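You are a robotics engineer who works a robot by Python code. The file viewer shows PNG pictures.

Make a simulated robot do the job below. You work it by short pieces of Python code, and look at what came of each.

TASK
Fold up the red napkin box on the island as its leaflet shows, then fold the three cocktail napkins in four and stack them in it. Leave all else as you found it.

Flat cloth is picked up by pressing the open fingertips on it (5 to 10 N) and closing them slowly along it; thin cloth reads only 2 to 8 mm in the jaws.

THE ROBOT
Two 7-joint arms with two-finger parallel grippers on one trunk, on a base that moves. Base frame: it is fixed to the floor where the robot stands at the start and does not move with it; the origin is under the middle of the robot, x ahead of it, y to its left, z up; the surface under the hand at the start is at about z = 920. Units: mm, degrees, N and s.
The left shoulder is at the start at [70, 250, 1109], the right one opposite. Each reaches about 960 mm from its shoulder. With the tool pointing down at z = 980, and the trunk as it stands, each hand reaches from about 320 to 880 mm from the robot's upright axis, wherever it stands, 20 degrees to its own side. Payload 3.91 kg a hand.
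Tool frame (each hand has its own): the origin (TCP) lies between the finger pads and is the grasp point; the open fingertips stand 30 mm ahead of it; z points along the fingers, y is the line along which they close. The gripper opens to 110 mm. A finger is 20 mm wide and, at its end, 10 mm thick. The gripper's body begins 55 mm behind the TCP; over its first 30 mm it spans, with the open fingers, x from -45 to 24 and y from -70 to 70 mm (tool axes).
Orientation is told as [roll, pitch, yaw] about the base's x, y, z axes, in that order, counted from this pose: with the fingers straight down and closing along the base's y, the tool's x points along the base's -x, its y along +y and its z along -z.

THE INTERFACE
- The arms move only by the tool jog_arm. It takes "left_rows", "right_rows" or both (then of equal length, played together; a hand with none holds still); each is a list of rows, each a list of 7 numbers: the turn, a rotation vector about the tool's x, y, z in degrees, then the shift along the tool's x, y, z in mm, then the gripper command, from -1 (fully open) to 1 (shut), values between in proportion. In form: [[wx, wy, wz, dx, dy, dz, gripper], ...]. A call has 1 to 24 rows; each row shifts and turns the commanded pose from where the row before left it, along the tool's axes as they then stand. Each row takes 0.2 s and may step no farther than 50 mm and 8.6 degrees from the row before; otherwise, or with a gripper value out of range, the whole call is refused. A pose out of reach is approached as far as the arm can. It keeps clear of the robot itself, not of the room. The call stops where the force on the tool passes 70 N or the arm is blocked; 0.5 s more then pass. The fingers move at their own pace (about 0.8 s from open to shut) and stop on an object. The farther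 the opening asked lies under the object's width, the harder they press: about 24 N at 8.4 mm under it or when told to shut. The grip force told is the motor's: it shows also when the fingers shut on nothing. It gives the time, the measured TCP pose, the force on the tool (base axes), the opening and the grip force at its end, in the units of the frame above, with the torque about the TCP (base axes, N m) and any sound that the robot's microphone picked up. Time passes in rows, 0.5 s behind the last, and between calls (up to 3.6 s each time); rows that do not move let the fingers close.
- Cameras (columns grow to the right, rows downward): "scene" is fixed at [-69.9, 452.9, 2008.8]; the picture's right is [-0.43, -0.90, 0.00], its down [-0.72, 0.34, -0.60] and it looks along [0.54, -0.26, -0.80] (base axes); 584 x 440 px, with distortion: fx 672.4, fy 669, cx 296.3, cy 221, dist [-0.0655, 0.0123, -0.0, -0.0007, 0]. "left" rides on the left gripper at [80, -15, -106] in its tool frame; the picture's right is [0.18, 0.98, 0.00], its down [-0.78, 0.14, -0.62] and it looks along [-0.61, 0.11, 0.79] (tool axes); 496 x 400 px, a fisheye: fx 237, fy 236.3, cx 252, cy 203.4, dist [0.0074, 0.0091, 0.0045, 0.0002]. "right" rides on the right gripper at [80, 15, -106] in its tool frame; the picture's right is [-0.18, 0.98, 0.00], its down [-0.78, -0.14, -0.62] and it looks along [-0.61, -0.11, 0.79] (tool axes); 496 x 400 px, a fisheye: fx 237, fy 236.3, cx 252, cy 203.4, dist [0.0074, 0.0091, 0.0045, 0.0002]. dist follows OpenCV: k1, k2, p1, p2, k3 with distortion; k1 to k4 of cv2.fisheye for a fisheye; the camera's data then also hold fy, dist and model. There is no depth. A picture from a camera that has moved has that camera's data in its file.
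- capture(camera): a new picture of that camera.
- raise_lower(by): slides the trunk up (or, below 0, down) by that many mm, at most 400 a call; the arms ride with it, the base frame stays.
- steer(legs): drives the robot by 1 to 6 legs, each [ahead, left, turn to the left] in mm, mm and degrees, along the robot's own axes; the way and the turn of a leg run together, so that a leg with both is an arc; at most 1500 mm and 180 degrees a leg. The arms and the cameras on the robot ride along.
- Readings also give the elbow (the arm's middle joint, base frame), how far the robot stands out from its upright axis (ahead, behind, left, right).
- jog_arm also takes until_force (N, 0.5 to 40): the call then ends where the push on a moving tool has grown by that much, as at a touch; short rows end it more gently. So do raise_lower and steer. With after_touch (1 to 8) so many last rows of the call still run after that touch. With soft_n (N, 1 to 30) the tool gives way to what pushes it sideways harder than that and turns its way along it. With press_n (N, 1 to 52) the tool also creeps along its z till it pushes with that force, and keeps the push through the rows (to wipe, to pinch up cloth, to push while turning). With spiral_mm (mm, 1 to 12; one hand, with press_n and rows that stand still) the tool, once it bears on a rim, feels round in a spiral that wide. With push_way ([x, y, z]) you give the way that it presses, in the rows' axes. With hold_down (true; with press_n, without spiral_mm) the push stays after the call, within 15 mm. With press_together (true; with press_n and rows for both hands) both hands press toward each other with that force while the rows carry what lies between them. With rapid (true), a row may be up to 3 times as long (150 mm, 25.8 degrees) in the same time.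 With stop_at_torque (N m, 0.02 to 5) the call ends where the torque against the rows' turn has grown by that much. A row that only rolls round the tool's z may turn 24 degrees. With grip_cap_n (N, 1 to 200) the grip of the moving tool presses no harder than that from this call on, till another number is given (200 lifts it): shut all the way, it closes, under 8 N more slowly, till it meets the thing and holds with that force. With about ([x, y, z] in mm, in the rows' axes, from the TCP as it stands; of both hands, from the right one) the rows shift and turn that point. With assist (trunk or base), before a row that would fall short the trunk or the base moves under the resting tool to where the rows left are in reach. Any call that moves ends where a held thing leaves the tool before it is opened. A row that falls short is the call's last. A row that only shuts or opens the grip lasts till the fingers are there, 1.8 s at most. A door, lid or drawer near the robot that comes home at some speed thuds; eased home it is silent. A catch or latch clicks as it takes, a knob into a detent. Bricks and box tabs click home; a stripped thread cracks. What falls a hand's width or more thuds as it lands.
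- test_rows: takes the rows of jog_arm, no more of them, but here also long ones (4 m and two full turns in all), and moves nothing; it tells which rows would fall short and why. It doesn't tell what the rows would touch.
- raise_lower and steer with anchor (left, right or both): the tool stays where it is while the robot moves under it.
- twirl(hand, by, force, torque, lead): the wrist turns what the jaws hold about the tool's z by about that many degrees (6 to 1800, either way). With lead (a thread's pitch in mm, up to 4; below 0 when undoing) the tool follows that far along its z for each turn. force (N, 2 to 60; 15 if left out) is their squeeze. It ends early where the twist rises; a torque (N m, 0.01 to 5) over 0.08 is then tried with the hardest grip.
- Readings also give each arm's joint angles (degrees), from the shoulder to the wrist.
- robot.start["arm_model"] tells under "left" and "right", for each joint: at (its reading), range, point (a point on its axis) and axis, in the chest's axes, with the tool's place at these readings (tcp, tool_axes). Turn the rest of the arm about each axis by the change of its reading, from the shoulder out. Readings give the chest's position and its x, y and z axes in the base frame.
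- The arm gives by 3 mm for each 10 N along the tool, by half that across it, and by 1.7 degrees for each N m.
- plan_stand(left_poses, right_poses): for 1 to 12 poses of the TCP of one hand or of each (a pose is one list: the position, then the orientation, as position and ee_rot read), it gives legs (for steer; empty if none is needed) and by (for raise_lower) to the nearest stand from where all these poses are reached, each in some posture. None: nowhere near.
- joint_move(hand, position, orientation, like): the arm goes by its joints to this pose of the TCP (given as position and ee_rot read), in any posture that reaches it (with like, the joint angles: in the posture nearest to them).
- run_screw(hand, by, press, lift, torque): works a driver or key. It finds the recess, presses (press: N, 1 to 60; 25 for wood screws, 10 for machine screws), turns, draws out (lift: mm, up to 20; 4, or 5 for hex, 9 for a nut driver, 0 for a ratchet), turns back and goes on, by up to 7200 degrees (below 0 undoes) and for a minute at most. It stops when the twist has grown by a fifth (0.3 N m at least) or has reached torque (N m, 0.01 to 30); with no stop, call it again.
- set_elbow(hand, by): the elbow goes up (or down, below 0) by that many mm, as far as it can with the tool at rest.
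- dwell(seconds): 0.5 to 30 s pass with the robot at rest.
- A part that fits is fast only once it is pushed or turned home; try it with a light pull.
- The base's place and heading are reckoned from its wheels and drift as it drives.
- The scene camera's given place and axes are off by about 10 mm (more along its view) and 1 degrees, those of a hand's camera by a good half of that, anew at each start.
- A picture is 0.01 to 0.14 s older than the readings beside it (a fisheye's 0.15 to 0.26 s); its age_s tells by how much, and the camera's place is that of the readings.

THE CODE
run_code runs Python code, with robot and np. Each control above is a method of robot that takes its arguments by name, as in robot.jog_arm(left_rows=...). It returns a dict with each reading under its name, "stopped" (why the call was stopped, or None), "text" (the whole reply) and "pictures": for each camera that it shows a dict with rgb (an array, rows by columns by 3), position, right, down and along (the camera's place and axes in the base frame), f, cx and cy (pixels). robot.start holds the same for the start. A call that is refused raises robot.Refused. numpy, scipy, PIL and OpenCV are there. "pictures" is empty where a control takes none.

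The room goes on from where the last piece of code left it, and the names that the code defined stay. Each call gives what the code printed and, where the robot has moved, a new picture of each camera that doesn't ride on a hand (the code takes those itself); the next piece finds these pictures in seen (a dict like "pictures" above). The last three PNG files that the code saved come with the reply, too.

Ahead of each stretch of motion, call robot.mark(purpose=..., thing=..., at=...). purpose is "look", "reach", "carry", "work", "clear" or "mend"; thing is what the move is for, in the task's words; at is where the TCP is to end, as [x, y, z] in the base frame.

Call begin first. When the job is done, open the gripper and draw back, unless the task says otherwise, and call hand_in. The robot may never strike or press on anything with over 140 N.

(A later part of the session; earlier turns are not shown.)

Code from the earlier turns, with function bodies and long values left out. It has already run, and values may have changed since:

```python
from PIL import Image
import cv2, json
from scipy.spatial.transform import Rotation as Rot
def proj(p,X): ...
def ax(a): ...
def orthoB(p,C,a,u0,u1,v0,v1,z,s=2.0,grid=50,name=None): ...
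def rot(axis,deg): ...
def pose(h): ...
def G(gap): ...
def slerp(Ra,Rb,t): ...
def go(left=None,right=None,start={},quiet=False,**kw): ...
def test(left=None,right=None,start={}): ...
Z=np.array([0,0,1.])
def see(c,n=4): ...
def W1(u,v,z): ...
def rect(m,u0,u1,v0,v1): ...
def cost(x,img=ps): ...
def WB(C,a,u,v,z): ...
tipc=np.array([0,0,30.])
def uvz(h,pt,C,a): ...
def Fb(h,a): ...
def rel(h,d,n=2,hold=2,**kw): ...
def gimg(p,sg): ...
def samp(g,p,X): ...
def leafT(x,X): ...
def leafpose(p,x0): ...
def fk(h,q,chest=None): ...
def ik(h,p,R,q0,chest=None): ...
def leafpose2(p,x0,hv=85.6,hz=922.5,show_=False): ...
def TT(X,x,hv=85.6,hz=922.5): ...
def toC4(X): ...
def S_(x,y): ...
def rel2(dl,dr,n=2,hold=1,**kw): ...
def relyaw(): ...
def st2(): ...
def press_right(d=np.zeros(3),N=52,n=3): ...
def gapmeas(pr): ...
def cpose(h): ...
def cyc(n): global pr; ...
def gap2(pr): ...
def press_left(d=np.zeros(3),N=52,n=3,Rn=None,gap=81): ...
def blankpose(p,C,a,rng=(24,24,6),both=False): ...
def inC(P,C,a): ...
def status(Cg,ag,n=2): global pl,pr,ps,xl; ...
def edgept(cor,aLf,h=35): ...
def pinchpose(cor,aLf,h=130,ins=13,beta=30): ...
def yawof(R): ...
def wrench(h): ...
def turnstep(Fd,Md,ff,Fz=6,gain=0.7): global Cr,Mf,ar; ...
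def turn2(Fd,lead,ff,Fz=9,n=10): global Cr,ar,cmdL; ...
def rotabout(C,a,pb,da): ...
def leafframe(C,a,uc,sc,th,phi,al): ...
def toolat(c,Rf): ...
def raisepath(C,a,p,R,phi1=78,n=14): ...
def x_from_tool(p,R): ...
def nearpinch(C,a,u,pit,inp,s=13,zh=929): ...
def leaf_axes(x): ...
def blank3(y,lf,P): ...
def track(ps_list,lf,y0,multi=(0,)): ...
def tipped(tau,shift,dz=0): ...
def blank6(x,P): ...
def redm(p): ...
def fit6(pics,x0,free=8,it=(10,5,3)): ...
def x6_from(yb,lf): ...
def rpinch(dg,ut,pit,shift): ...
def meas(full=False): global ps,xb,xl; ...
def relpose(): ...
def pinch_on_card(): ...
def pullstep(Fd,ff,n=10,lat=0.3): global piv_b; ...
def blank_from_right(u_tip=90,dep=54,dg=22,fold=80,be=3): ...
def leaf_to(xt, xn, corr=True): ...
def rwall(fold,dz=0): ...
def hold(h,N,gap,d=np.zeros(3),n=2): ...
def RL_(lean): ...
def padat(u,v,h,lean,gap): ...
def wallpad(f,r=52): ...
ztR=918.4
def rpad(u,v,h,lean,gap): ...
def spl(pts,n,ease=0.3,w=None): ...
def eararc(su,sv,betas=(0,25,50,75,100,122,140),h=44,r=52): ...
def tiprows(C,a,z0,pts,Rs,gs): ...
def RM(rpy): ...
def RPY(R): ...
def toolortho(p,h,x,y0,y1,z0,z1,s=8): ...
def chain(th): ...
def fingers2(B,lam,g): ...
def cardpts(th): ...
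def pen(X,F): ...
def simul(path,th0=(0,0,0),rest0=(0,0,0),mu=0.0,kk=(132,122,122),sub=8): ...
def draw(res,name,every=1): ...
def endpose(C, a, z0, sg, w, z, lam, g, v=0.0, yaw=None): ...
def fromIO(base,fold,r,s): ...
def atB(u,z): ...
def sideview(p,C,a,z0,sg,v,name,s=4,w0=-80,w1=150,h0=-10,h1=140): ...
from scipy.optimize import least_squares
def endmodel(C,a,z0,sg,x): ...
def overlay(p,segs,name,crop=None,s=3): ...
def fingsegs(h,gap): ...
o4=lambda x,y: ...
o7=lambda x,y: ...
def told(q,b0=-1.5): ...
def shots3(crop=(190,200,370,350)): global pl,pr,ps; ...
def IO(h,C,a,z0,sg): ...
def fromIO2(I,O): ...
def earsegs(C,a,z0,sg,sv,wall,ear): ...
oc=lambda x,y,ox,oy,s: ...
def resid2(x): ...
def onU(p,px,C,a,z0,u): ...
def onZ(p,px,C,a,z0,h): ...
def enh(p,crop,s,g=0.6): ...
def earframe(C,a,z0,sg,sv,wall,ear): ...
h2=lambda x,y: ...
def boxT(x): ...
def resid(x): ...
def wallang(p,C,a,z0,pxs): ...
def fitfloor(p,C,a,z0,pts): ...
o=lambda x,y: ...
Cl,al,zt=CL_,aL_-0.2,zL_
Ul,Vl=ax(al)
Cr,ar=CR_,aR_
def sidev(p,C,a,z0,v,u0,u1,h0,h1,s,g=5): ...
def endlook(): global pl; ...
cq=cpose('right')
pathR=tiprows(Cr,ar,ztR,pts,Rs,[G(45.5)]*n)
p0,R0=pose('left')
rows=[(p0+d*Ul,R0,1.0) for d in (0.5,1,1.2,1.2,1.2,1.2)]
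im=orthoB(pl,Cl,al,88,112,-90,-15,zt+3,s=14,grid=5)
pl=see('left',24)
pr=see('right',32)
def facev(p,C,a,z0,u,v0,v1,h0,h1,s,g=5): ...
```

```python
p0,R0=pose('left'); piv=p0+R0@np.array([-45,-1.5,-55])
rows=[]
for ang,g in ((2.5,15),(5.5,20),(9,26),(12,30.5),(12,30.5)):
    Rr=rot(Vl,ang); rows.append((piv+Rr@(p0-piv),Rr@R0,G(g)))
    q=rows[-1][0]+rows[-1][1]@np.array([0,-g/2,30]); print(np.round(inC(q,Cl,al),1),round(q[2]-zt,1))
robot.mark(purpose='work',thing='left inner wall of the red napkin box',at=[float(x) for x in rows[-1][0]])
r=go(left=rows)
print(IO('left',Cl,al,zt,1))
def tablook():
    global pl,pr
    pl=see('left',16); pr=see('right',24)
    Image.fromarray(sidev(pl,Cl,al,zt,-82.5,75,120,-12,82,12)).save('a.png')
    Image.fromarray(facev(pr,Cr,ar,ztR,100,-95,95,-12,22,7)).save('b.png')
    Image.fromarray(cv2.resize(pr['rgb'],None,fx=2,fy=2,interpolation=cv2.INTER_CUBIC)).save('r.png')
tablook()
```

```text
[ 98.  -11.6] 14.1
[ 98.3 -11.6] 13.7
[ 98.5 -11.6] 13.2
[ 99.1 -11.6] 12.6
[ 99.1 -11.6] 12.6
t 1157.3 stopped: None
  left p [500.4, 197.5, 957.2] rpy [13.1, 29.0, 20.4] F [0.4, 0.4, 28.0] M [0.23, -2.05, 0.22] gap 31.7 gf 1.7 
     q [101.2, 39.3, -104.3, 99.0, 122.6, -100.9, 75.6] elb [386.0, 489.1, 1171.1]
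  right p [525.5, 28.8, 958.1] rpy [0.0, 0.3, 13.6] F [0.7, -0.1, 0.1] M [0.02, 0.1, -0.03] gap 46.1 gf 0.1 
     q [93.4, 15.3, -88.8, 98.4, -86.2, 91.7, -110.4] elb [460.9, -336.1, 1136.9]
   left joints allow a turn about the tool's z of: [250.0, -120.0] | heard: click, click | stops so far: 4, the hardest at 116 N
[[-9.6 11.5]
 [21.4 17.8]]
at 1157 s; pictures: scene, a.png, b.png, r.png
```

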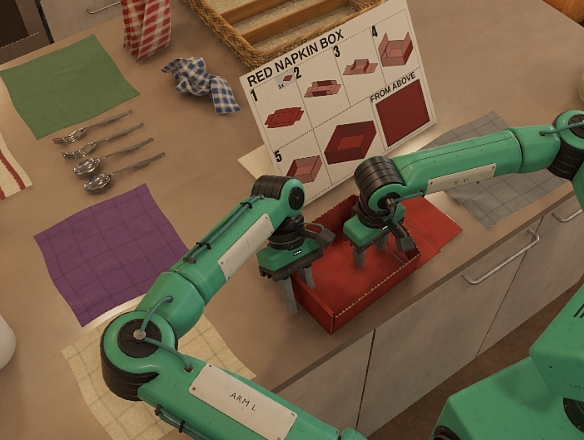

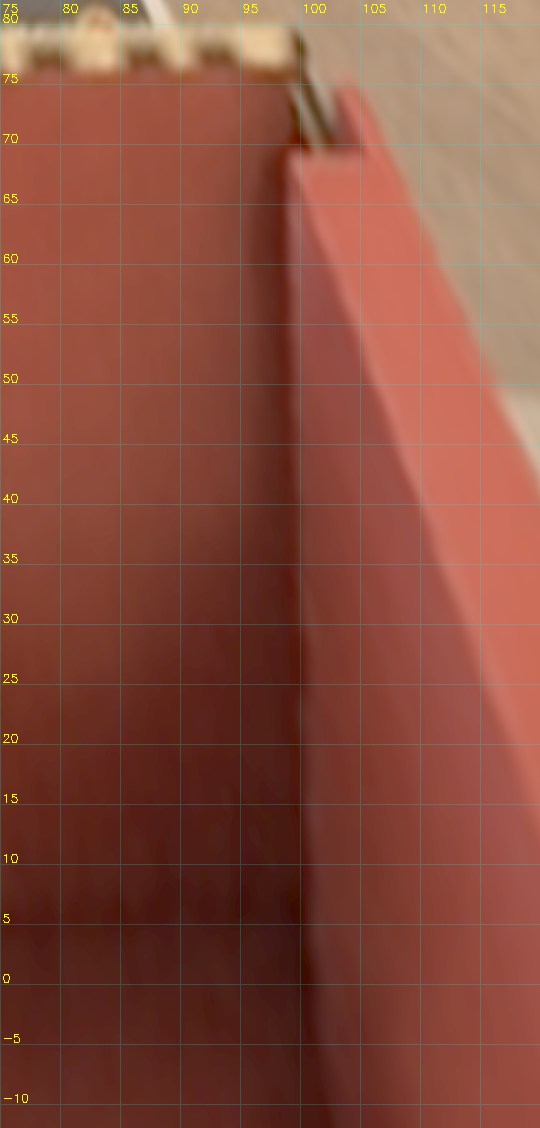

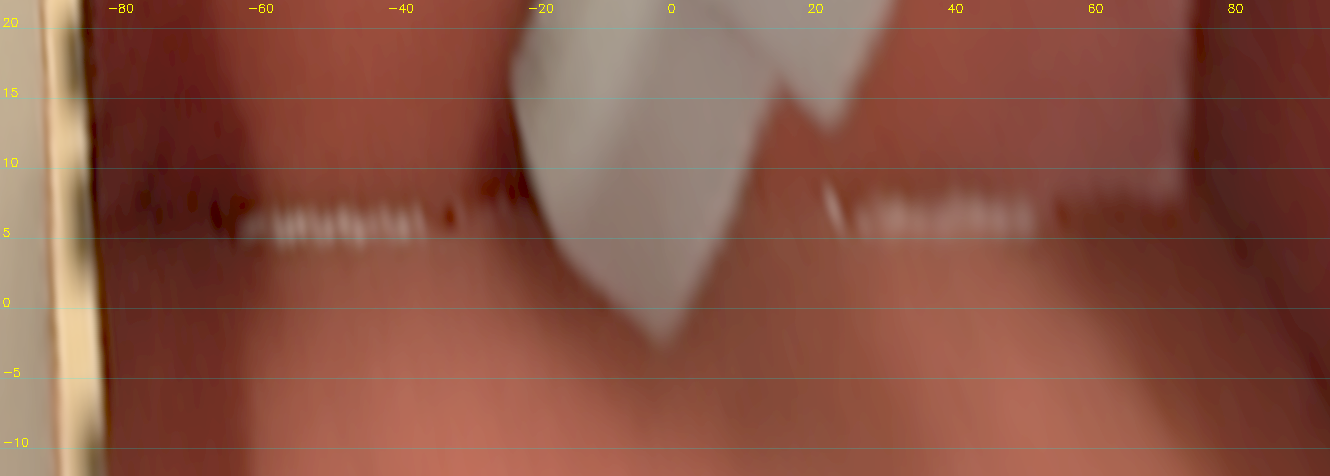

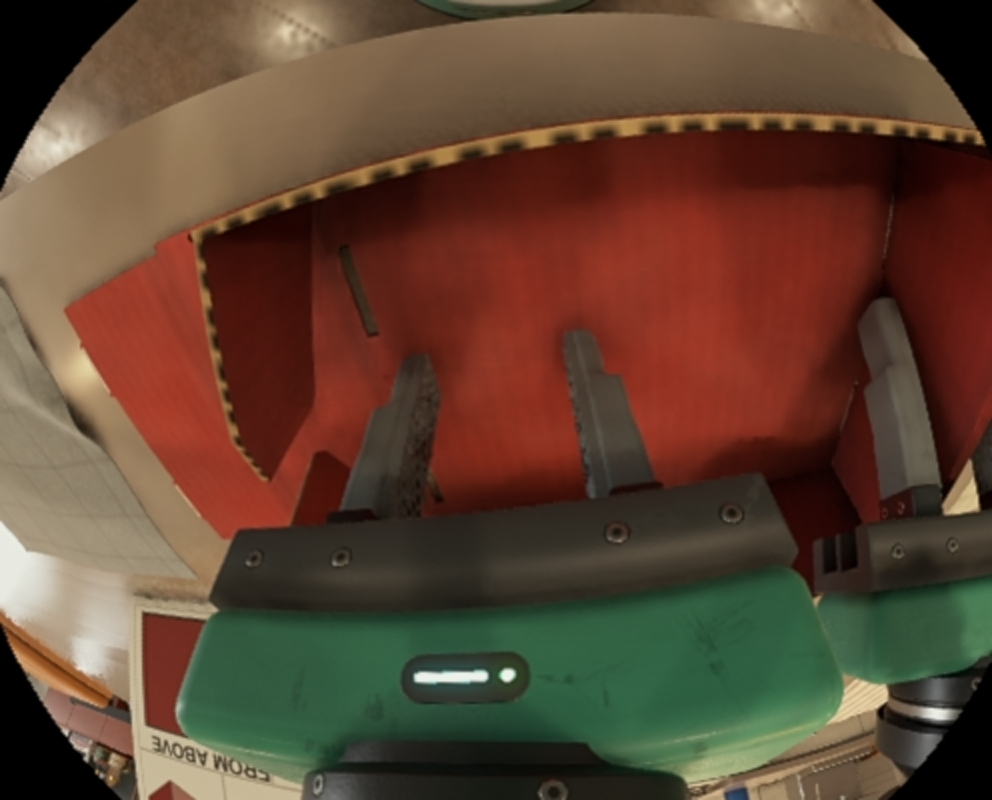

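```python
pr=see('right',12); ps=see('scene',8)
CR_,aR_,zR_=fitfloor(pr,Cr,ar,ztR,[((-100.7,-63,2),h2(343,247)),((-100.7,-28,2),h2(374,334)),((-100.7,63,2),h2(440,500)),((-246.7,-79.5,3),h2(66,311)),((-246.7,79.5,3),h2(226,538)),((-175.5,-86.5,3),h2(157,243)),((99.5,-45,2),h2(889,228))])
orthoB(pr,CR_,aR_,-340,-80,-130,130,zR_+3,s=3.5,grid=20,name='a.png')
orthoB(ps,CR_,aR_,-600,520,-200,420,ztR,s=1.1,grid=50,name='b.png');
```

```text
fit [4.2 0.7 0.2 0.8] 1.6
at 1157 s; pictures: a.png, b.png
```

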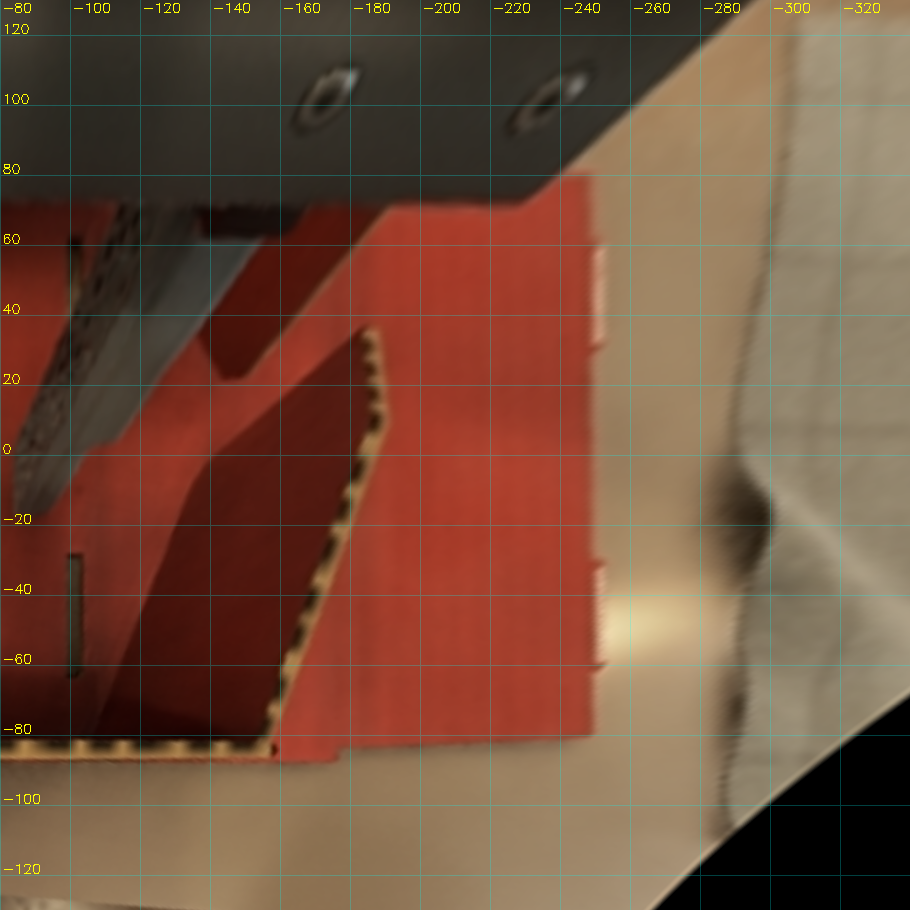

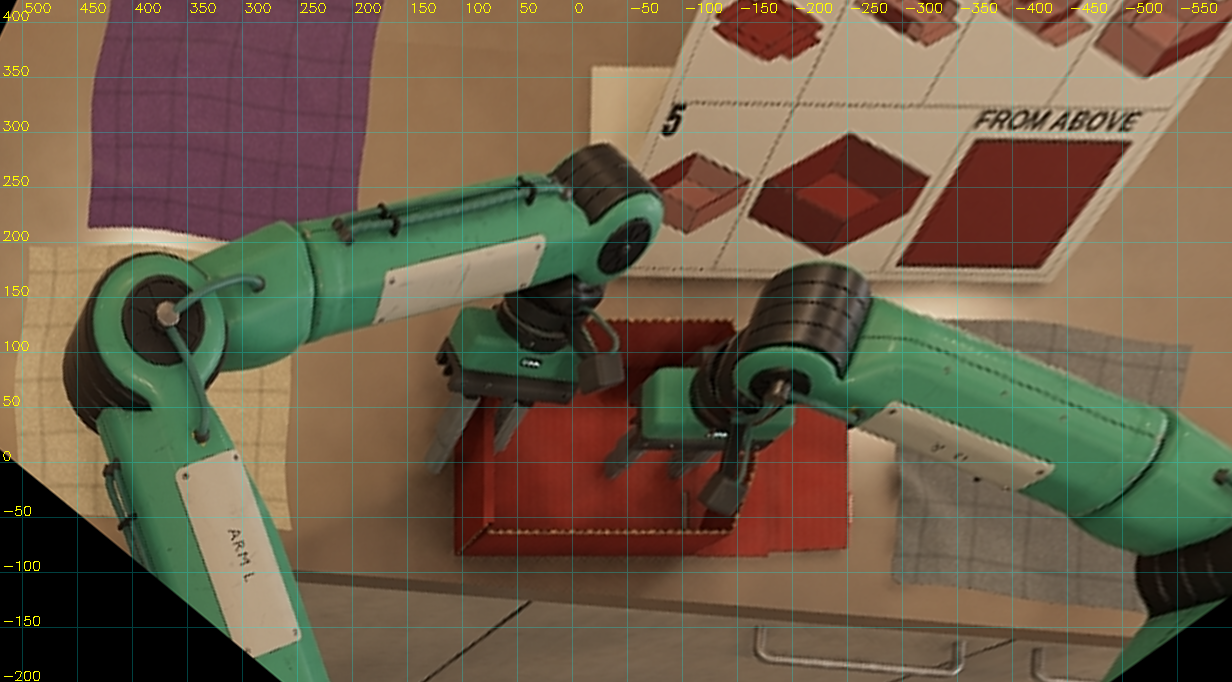

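```python
Cr,ar=CR_,aR_; Ur,Vr=ax(ar)
pE,REn,gE=endpose(Cr,ar,ztR,-1,146.0,10,-3.5,55); tE=pE+30*REn[:,2]; uvE=inC(tE,Cr,ar); print(uvE,RPY(REn))
t0=uvz('right',tipc,Cr,ar); t0[2]-=ztR; R0=pose('right')[1]; n=18
pts=spl([t0,(-61,-8,58),(-90,-4,93),(-175,0,96),(-262,0,58),(uvE[0],0,tE[2]-ztR)],n,ease=0.4,w=[1,1,0.9,0.8,1,1.6])
pathR=tiprows(Cr,ar,ztR,pts,[slerp(R0,REn,np.clip((i-5)/10,0,1)) for i in range(n)],[G(46+9*(i>8)) for i in range(n)]); print(np.round(pts).tolist())
cq=cpose('left'); tq=cq[0]+30*cq[1][:,2]; t0=np.r_[inC(tq,Cl,al),tq[2]-zt]; print(t0)
RL_=RM([0,0,al])
pts=spl([t0,(t0[0]-3,t0[1]+3,22),(106,-8,52),(101,-8,84),(78,-9,90),(63,-10,55),(62,-10,9)],n,ease=0.4,w=[1.3,1.2,1,1,1,0.8,1])
pathL=tiprows(Cl,al,zt,pts,[slerp(cq[1],RL_,np.clip((i-1.5)/9,0,1)) for i in range(n)],[G(36)]*11+[G(30)]*7)
for (p,R,g),q in zip(pathL,pts):
    k=(zt+70-p[2])/R[2,2]; print(np.round(q),'centre at top level u',round(inC(p+k*R[:,2],Cl,al)[0],1) if q[2]<72 else '', 'prot h',round((p+R@np.array([-45,0,-55]))[2]-zt))
test(left=pathL,right=pathR,start={'left':cq})
```

```text
[-290.83   -0.  ] [-3.5   0.   14.36]
[[-58.0, -10.0, 22.0], [-58.0, -9.0, 36.0], [-59.0, -8.0, 51.0], [-65.0, -7.0, 68.0], [-77.0, -5.0, 84.0], [-95.0, -4.0, 95.0], [-118.0, -2.0, 100.0], [-143.0, -1.0, 100.0], [-169.0, -0.0, 97.0], [-195.0, 0.0, 91.0], [-218.0, 0.0, 84.0], [-239.0, 0.0, 74.0], [-256.0, 0.0, 63.0], [-269.0, -0.0, 50.0], [-278.0, -0.0, 38.0], [-284.0, -0.0, 28.0], [-288.0, -0.0, 19.0], [-291.0, 0.0, 12.0]]
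[113.46 -13.63   0.26]
[113. -13.   6.] centre at top level u 98.5 prot h 51
[112. -12.  12.] centre at top level u 99.1 prot h 58
[111. -11.  20.] centre at top level u 100.4 prot h 68
[109. -10.  29.] centre at top level u 101.8 prot h 83
[107.  -9.  39.] centre at top level u 102.6 prot h 98
[106.  -8.  51.] centre at top level u 103.6 prot h 114
[106.  -8.  63.] centre at top level u 105.1 prot h 131
[105.  -8.  76.] centre at top level u  prot h 149
[98. -8. 87.] centre at top level u  prot h 164
[86. -9. 92.] centre at top level u  prot h 172
[74. -9. 87.] centre at top level u  prot h 171
[ 68. -10.  76.] centre at top level u  prot h 161
[ 64. -10.  62.] centre at top level u 64.1 prot h 147
[ 62. -10.  48.] centre at top level u 62.3 prot h 133
[ 62. -10.  36.] centre at top level u 61.6 prot h 121
[ 62. -10.  25.] centre at top level u 61.6 prot h 110
[ 62. -10.  16.] centre at top level u 61.8 prot h 101
[ 62. -10.   9.] centre at top level u 62.0 prot h 94
every row is in reach
at 1157 s; pictures: scene
```

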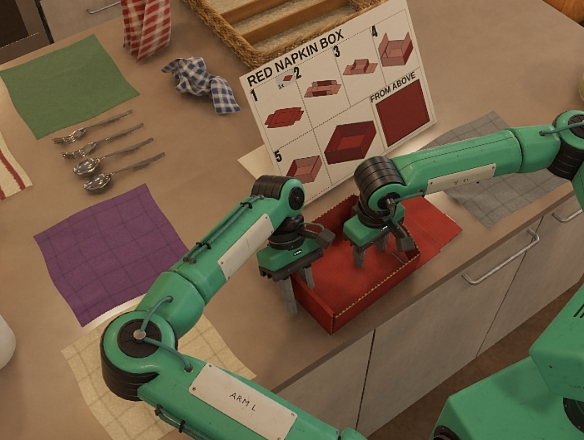

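```python
robot.mark(purpose='reach',thing='right end flap of the red napkin box',at=[float(x) for x in pE])
r=go(left=pathL,right=pathR,start={'left':cq})
print(uvz('left',tipc,Cl,al)-[0,0,zt])
pl=see('left',8);pr=see('right',8)
Image.fromarray(cv2.resize(pl['rgb'],None,fx=2,fy=2,interpolation=cv2.INTER_CUBIC)).save('l.png')
Image.fromarray(cv2.resize(pr['rgb'],None,fx=2,fy=2,interpolation=cv2.INTER_CUBIC)).save('r.png')
orthoB(pr,Cr,ar,-340,-170,-110,60,ztR+3,s=5,grid=10,name='c.png');
BcR=np.array([0,37.5,30]); print(uvz('right',BcR,Cr,ar))
```

```text
t 1161.9 stopped: None
  left p [497.0, 150.3, 958.5] rpy [0.8, 0.8, 13.9] F [0.5, 0.0, -0.3] M [-0.01, 0.06, 0.0] gap 29.4 gf 0.1 
     q [106.0, 40.7, -103.0, 116.7, 100.3, -83.2, 87.8] elb [374.8, 496.0, 1195.9]
  right p [593.1, -192.6, 959.6] rpy [-3.5, -0.2, 14.2] F [0.4, -0.1, 0.3] M [0.03, 0.06, -0.02] gap 55.0 gf 0.1 
     q [93.9, 40.4, -89.5, 101.1, -89.2, 94.8, -133.7] elb [386.9, -493.9, 1134.9]
   left joints allow a turn about the tool's z of: [260.0, -100.0] | right joints allow a turn about the tool's z of: [300.0, -30.0] | stops so far: 4, the hardest at 116 N
[ 63.58 -12.14  11.53]
[-254.29    0.18  927.37]
at 1162 s; pictures: scene, l.png, r.png, c.png
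```

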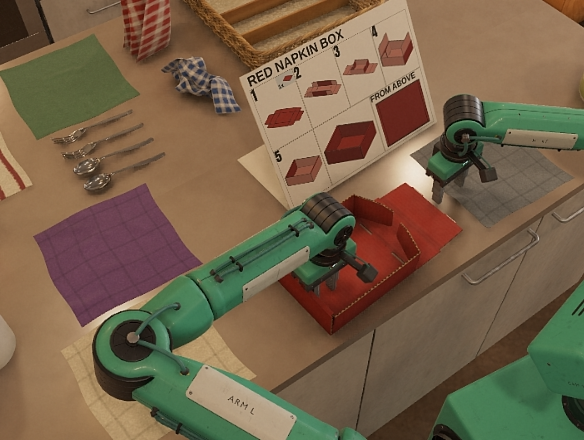

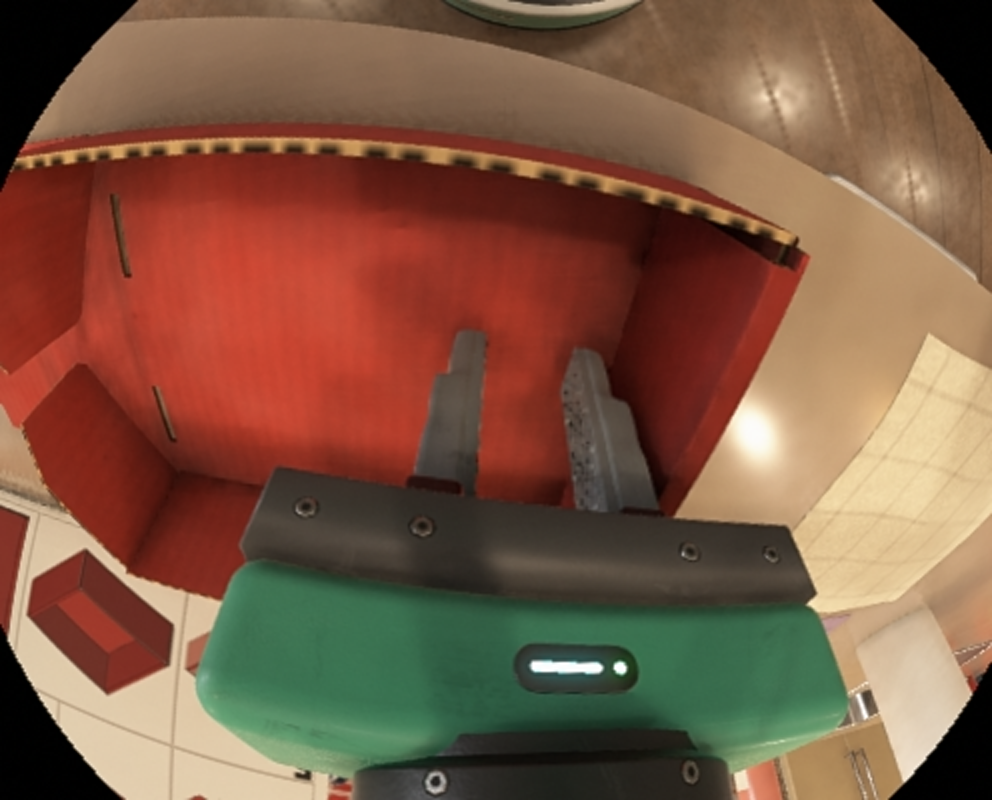

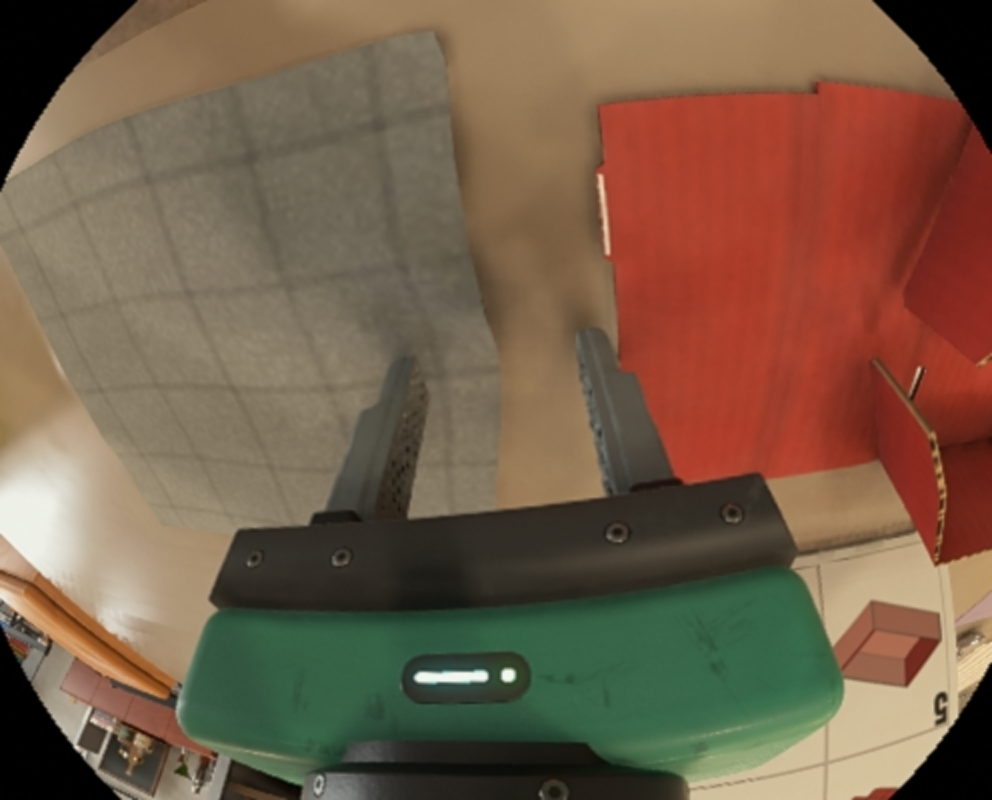

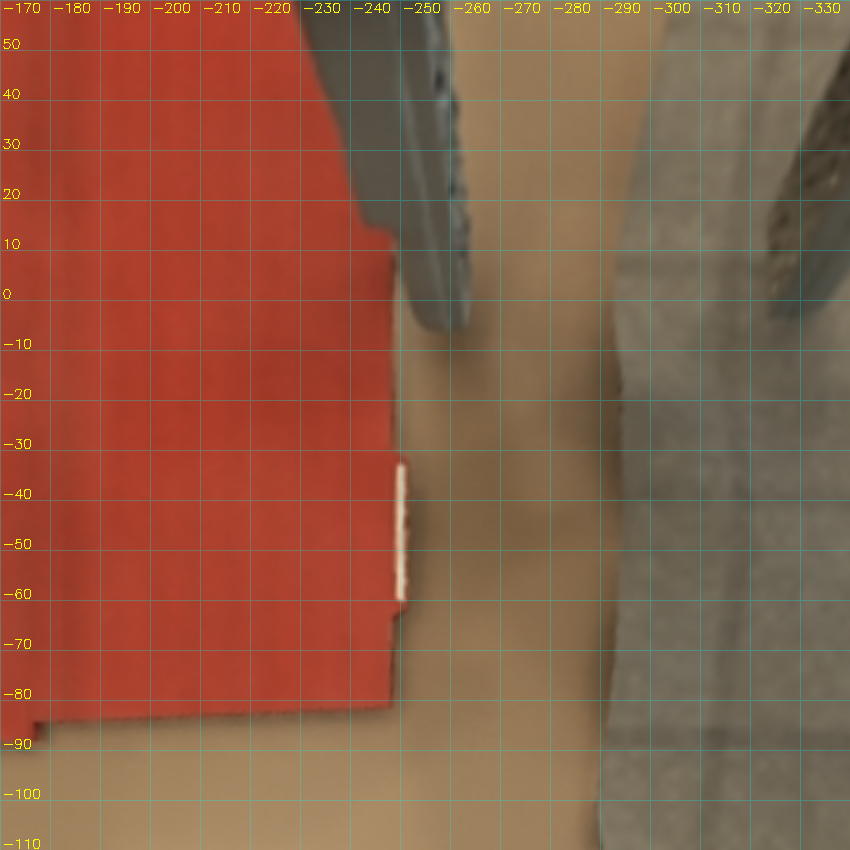

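```python
p0,R0=pose('left')
robot.mark(purpose='work',thing='floor of the red napkin box',at=[float(x) for x in p0-8*Z])
r=go(left=[(p0-4*Z,RL_,G(30)),(p0-7*Z,RL_,G(30))]+[(p0-7*Z,RL_,G(30))]*4,press_n=30,hold_down=True,push_way=[0,0,1])
b=uvz('right',BcR,Cr,ar); p0,R0=pose('right')
def atB(u,z): return (p0+(u-b[0])*Ur+(-1.5-b[1])*Vr+(z-b[2])*Z,REn,G(55))
robot.mark(purpose='reach',thing='right end flap of the red napkin box',at=[float(x) for x in atB(-251,918.4)[0]])
r=go(right=[atB(-252.5,924),atB(-251.5,921.5),atB(-251,920.3),atB(-251,919.2),atB(-251,918.1),atB(-251,917),atB(-251,916),atB(-251,915)],until_force=2.0)
print(uvz('right',BcR,Cr,ar))
pr=see('right',6)
orthoB(pr,Cr,ar,-300,-210,-70,30,ztR+3,s=8,grid=10,name='c.png');
```

```text
t 1163.3 stopped: None
  left p [497.3, 150.4, 950.9] rpy [0.0, -0.4, 13.9] F [-0.6, 5.2, 30.7] M [0.14, 0.21, -0.03] gap 29.4 gf 0.0 
     q [104.9, 41.0, -103.2, 117.1, 98.1, -82.0, 88.2] elb [374.9, 498.2, 1190.2]
  right p [591.9, -192.4, 959.7] rpy [-3.5, -0.2, 14.2] F [0.4, 0.0, 0.2] M [0.02, 0.06, -0.03] gap 55.0 gf 0.1 
     q [93.8, 40.3, -89.6, 100.8, -89.3, 94.7, -133.8] elb [386.9, -493.0, 1133.9]
   left joints allow a turn about the tool's z of: [260.0, -80.0] | stops so far: 4, the hardest at 116 N
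t 1165.0 stopped: stopped in row 6 (right hand): the force on the tool changed by as much as was asked; the commanded pose now lies on the row's line, as far along as the tool got
  left p [497.4, 150.4, 950.9] rpy [0.0, -0.4, 13.9] F [-0.6, 5.1, 29.8] M [0.14, 0.2, -0.02] gap 29.4 gf 0.0 
     q [104.9, 41.0, -103.2, 117.1, 98.1, -82.0, 88.2] elb [374.9, 498.2, 1190.2]
  right p [591.4, -189.7, 951.8] rpy [-3.5, -0.2, 14.2] F [0.6, -0.5, 1.7] M [0.09, 0.07, -0.02] gap 55.0 gf 0.0 
     q [93.1, 40.1, -89.8, 100.9, -89.9, 94.0, -133.4] elb [389.0, -491.9, 1131.0]
   right joints allow a turn about the tool's z of: [300.0, -30.0] | stops so far: 4, the hardest at 116 N | stopped in row 6 (right hand): the force on the tool changed by as much as was asked; the commanded pose now lies on the row's line, as far along as the tool got
[-251.06   -0.75  919.57]
at 1165 s; pictures: scene, c.png
```

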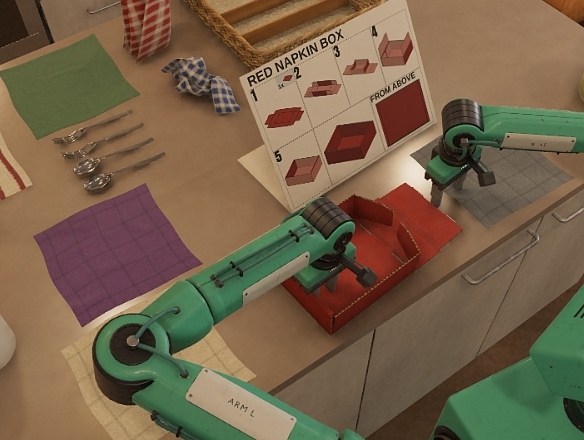

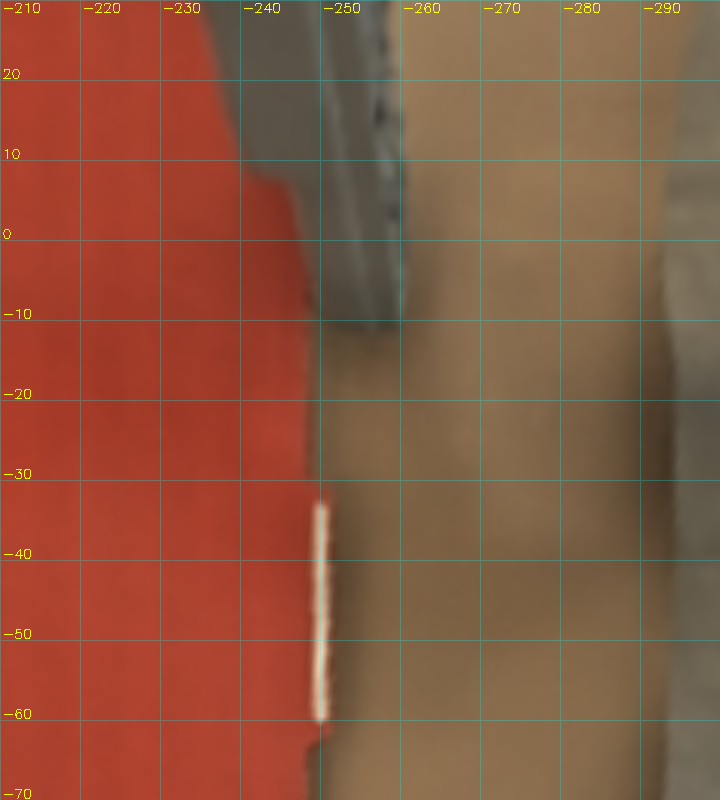

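```python
p0,R0=pose('right')
key=[(123,40,6,55),(113,52,15,55),(99,71,27,56),(80,85,39,58),(61,92,50,62),(50,92,60,64),(38,91,68,63),(27,92,70,60),fromIO(42,95,46,55),fromIO(56,97,46,53)]
test(right=[endpose(Cr,ar,ztR,-1,*told(q)) for q in key])
rows=[(p0+h*Z+d*Ur,R0,G(55)) for d,h in zip((2.0,2.6,2.7,2.9,3.5,5.4,9.4,15.3),(0.3,0.3,0.7,2.4,6.5,14,24,34))]
robot.mark(purpose='work',thing='right end wall of the red napkin box',at=[float(x) for x in p0+15*Ur+34*Z])
r=go(right=rows,press_n=7,push_way=[float(x) for x in R0.T@(Ur)])
print(uvz('right',BcR,Cr,ar))
pr=see('right',4)
Image.fromarray(cv2.resize(pr['rgb'],None,fx=2,fy=2,interpolation=cv2.INTER_CUBIC)).save('r.png')
```

```text
every row is in reach
t 1167.0 stopped: None
  left p [497.3, 150.3, 950.9] rpy [0.0, -0.4, 13.9] F [-0.7, 7.4, 29.7] M [0.15, 0.2, -0.02] gap 29.4 gf 0.0 
     q [104.9, 41.1, -103.2, 117.2, 98.1, -82.0, 88.1] elb [374.9, 498.2, 1190.2]
  right p [588.3, -179.8, 985.8] rpy [-4.0, 0.1, 14.3] F [1.4, -7.2, 1.5] M [-0.15, 0.04, 0.0] gap 53.4 gf 0.1 
     q [95.7, 38.5, -88.2, 100.4, -87.3, 97.4, -132.3] elb [393.9, -482.9, 1146.2]
   right joints allow a turn about the tool's z of: [300.0, -40.0] | stops so far: 4, the hardest at 116 N
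[-240.98   -1.53  953.26]
at 1167 s; pictures: scene, r.png
```

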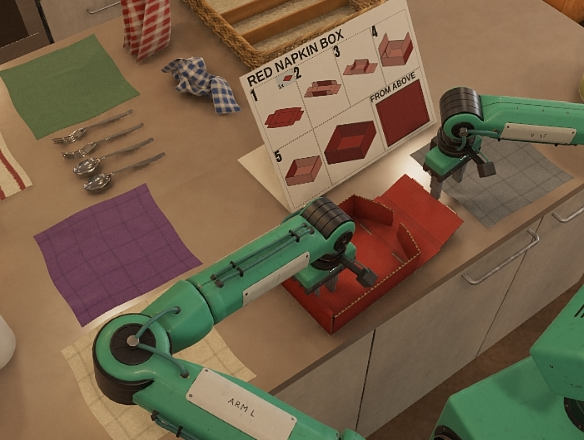

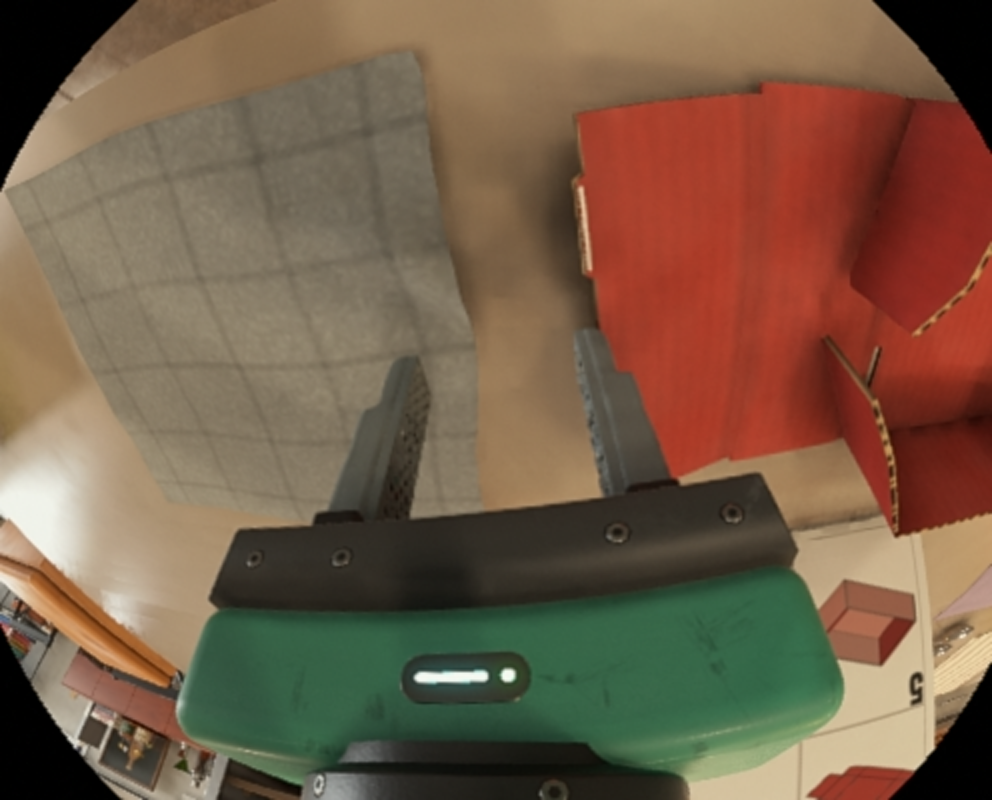

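```python
b=uvz('right',BcR,Cr,ar); zR=ztR+1.0
k1=[(-b[0]-107.4-2.5,b[2]-zR,-3.5,55),(126,40,6,55),(116,52.5,15,55),(101,73,27,56),(81,88,39,58),(59.5,96,50,62)]
pth=spl(np.array(k1),12,ease=0.3,w=[2.2,1.6,1,1,1,1])
rows=[endpose(Cr,ar,zR,-1,*q,v=-1.5) for q in pth]
robot.mark(purpose='work',thing='right end wall of the red napkin box',at=[float(x) for x in rows[-1][0]])
r=go(right=rows)
shots3((330,150,510,300))
```

```text
t 1170.4 stopped: None
  left p [497.4, 150.2, 950.9] rpy [0.0, -0.4, 13.9] F [-0.6, 5.4, 29.4] M [0.12, 0.2, -0.03] gap 29.4 gf 0.1 
     q [105.0, 41.0, -103.1, 117.1, 98.2, -82.1, 88.1] elb [375.0, 497.9, 1188.9]
  right p [573.6, -117.5, 1003.6] rpy [50.4, 0.3, 14.6] F [0.6, -1.3, 0.5] M [-0.12, 0.05, 0.04] gap 62.6 gf 0.1 
     q [77.3, 45.5, -70.2, 97.3, -56.0, 72.4, -147.4] elb [358.1, -522.1, 1054.0]
   right joints allow a turn about the tool's z of: [360.0, -30.0] | stops so far: 4, the hardest at 116 N
at 1170 s; pictures: scene, l.png, r.png, s.png
```

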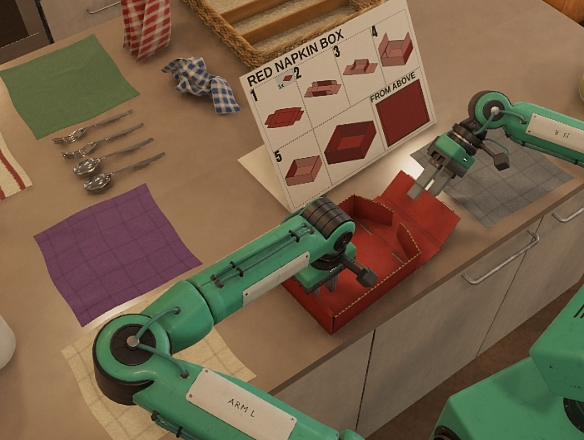

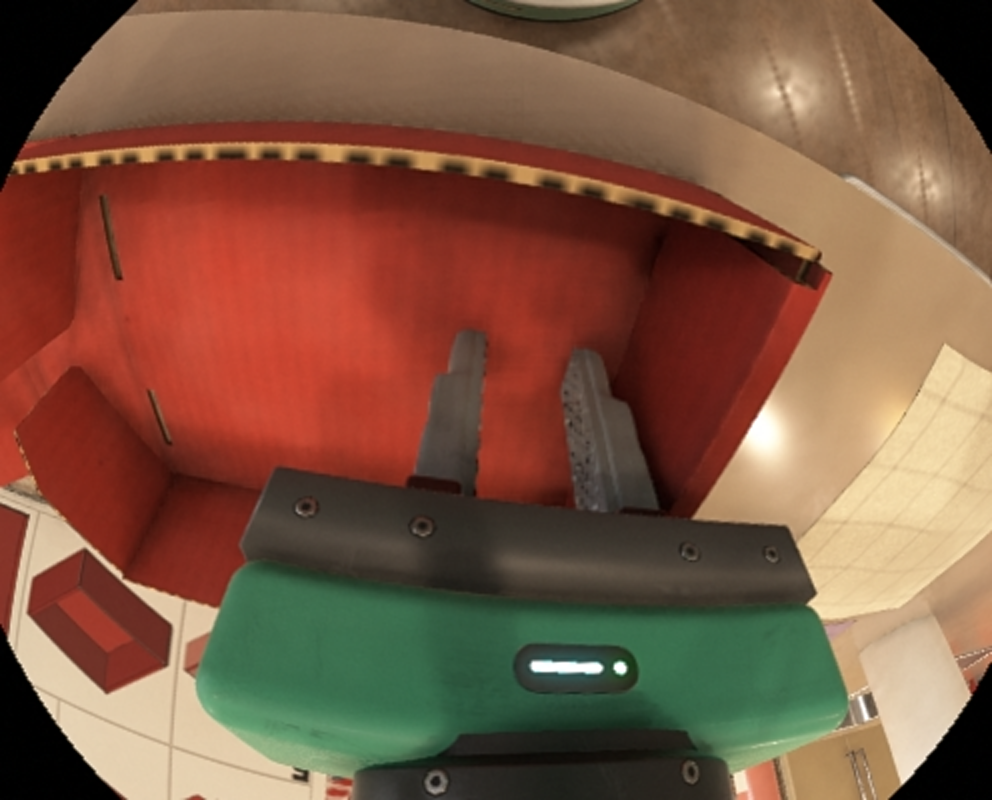

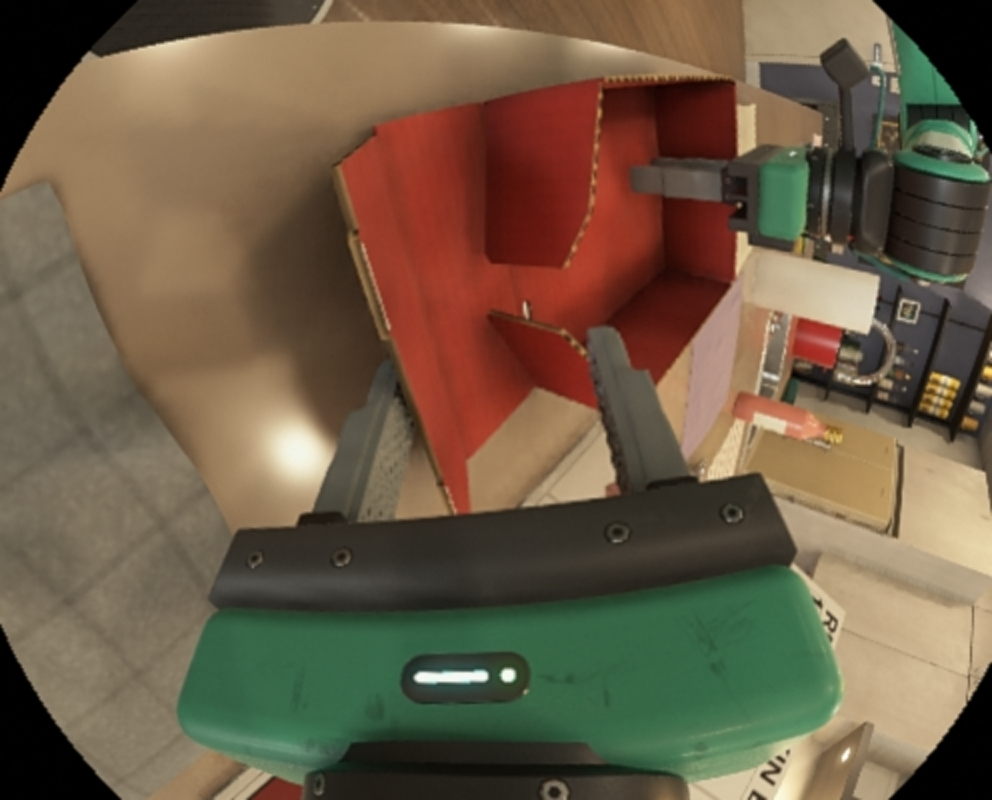

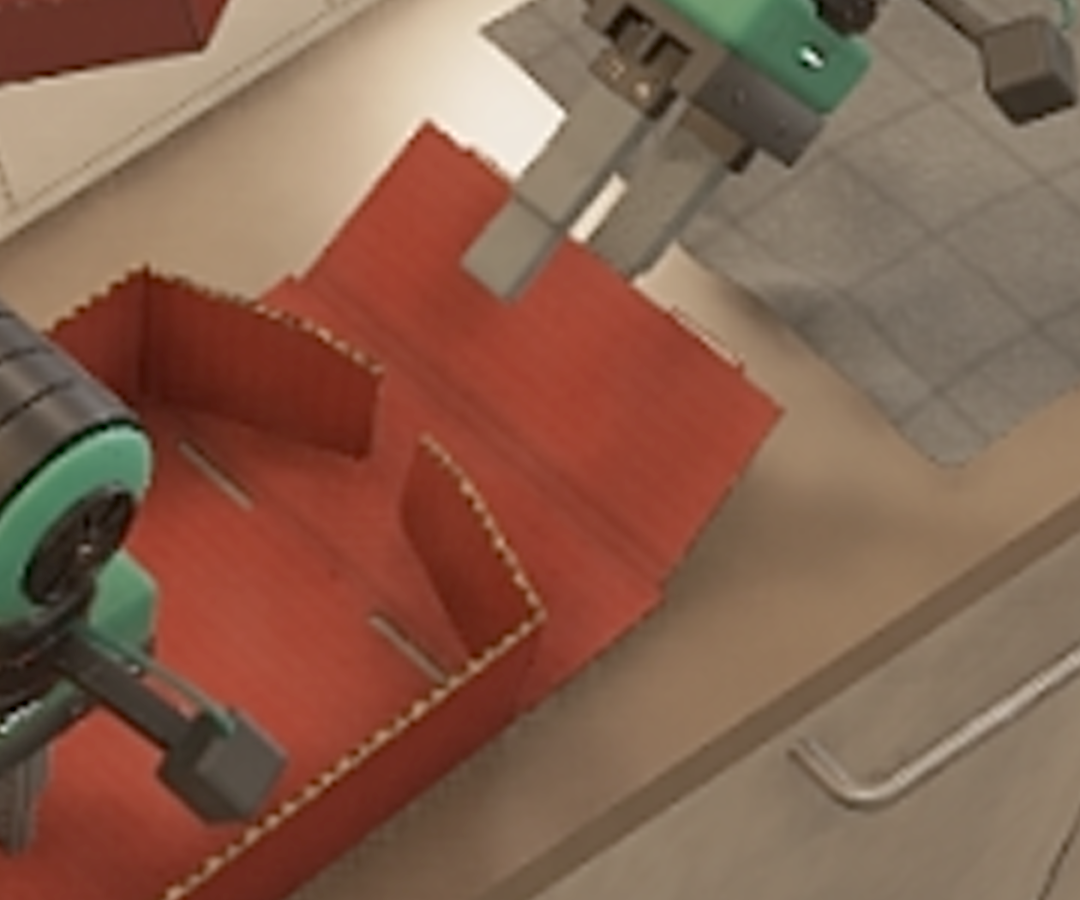

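```python
pr=see('right',12)
Image.fromarray(enh(pr,(150,25,390,265),4.5,0.6)).save('a.png')
obs=[('tipN',h2(336,166)),('stepN',h2(375,126)),('baseN',h2(484,103)),('stepF',h2(466,463)),('baseF',h2(535,388)),('tabN1',h2(355,231)),('tabN2',h2(387,337)),('LN',h2(657,88)),('LF',h2(666,270)),('LtN',h2(737,83)),('LtF',h2(735,281))]
def resid(x):
    Rr=Rot.from_rotvec(np.radians(x[5:8])).as_matrix(); c0=WB(Cr,ar,-170,0,ztR+70)
    T=lambda X:(X-c0)@Rr.T+c0+x[0]*Ur+x[1]*Vr+x[2]*Z
    segs,W,P=endmodel(Cr,ar,ztR,-1,[0,0,0,x[3],x[4]/2,x[4]/2]); f=np.radians(x[3]+x[4]); d=np.array([np.cos(f),np.sin(f)]); b=np.radians(x[3]); e=np.array([np.cos(b),np.sin(b)])
    X=np.array([W(P[3],-79.5),W(P[1]+1.4*e,-86.5),W(P[0],-86.5),W(P[1]+1.4*e,86.5),W(P[0],86.5),W(P[3]+3*d,-60),W(P[3]+3*d,-30),WB(Cr,ar,100,-80,ztR+3),WB(Cr,ar,100,80,ztR+3),WB(Cr,ar,100,-82.5,ztR+69),WB(Cr,ar,100,82.5,ztR+69)])
    return (proj(pr,T(X))-np.array([q for _,q in obs])).ravel()
s_=least_squares(resid,[0,0,0,15,30,0,0,0]); print(np.round(s_.x,1),np.round(s_.fun,1)); x=s_.x
print(chain(np.radians([x[3],x[4]/2,x[4]/2]))); print(IO('right',Cr,ar,ztR,-1))
ps=see('scene',8); o=lambda x,y:oc(x,y,330,150,6)
obS=np.array([o(428,121),o(783,409),o(660,600),o(293,275),o(181,446),o(250,506),o(373,620),o(443,680)])
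def resid2(x):
    segs,W,P=endmodel(Cr,ar,ztR,-1,[x[0],x[1],0,x[2],x[3]/2,x[3]/2]); b=np.radians(x[2]); e=np.array([np.cos(b),np.sin(b)])
    X=np.array([W(P[3],79.5),W(P[3],-79.5),W(P[1]+1.4*e,-86.5),W(P[1]+1.4*e,86.5)]+[W((-6.7,2),v) for v in (63,28,-28,-63)])
    return (proj(ps,X)-obS).ravel()
s2=least_squares(resid2,[0,0,15,30]); print(np.round(s2.x,1),np.round(s2.fun,1)); print(chain(np.radians([s2.x[2],s2.x[3]/2,s2.x[3]/2])))
```

```text
[ 0.7 -1.9  5.8  3.5 43.5 -0.1 -0.1 -0.3] [-0.1 -1.7 -0.7 -0.4 -0.6 -1.   0.9 -2.   0.2  1.4 -0.   2.5  0.2 -0.3 -0.2  1.1  0.7 -1.6 -0.6  1.8  0.4  0.3]
[[  0.     1.5 ]
 [ 66.48   5.58]
 [ 73.71   8.99]
 [117.81  56.33]]
[[ 61.8  90.2]
 [101.7  42. ]]
[ 0.3  0.6  5.9 40.6] [-0.   0.   0.   0.2  0.7 -0.5 -0.3  0.4 -0.6 -0.6 -0.   0.3 -0.5 -0.7  0.7  0.8]
[[  0.     1.5 ]
 [ 66.24   8.39]
 [ 73.42  11.92]
 [117.91  58.9 ]]
at 1170 s; pictures: a.png
```

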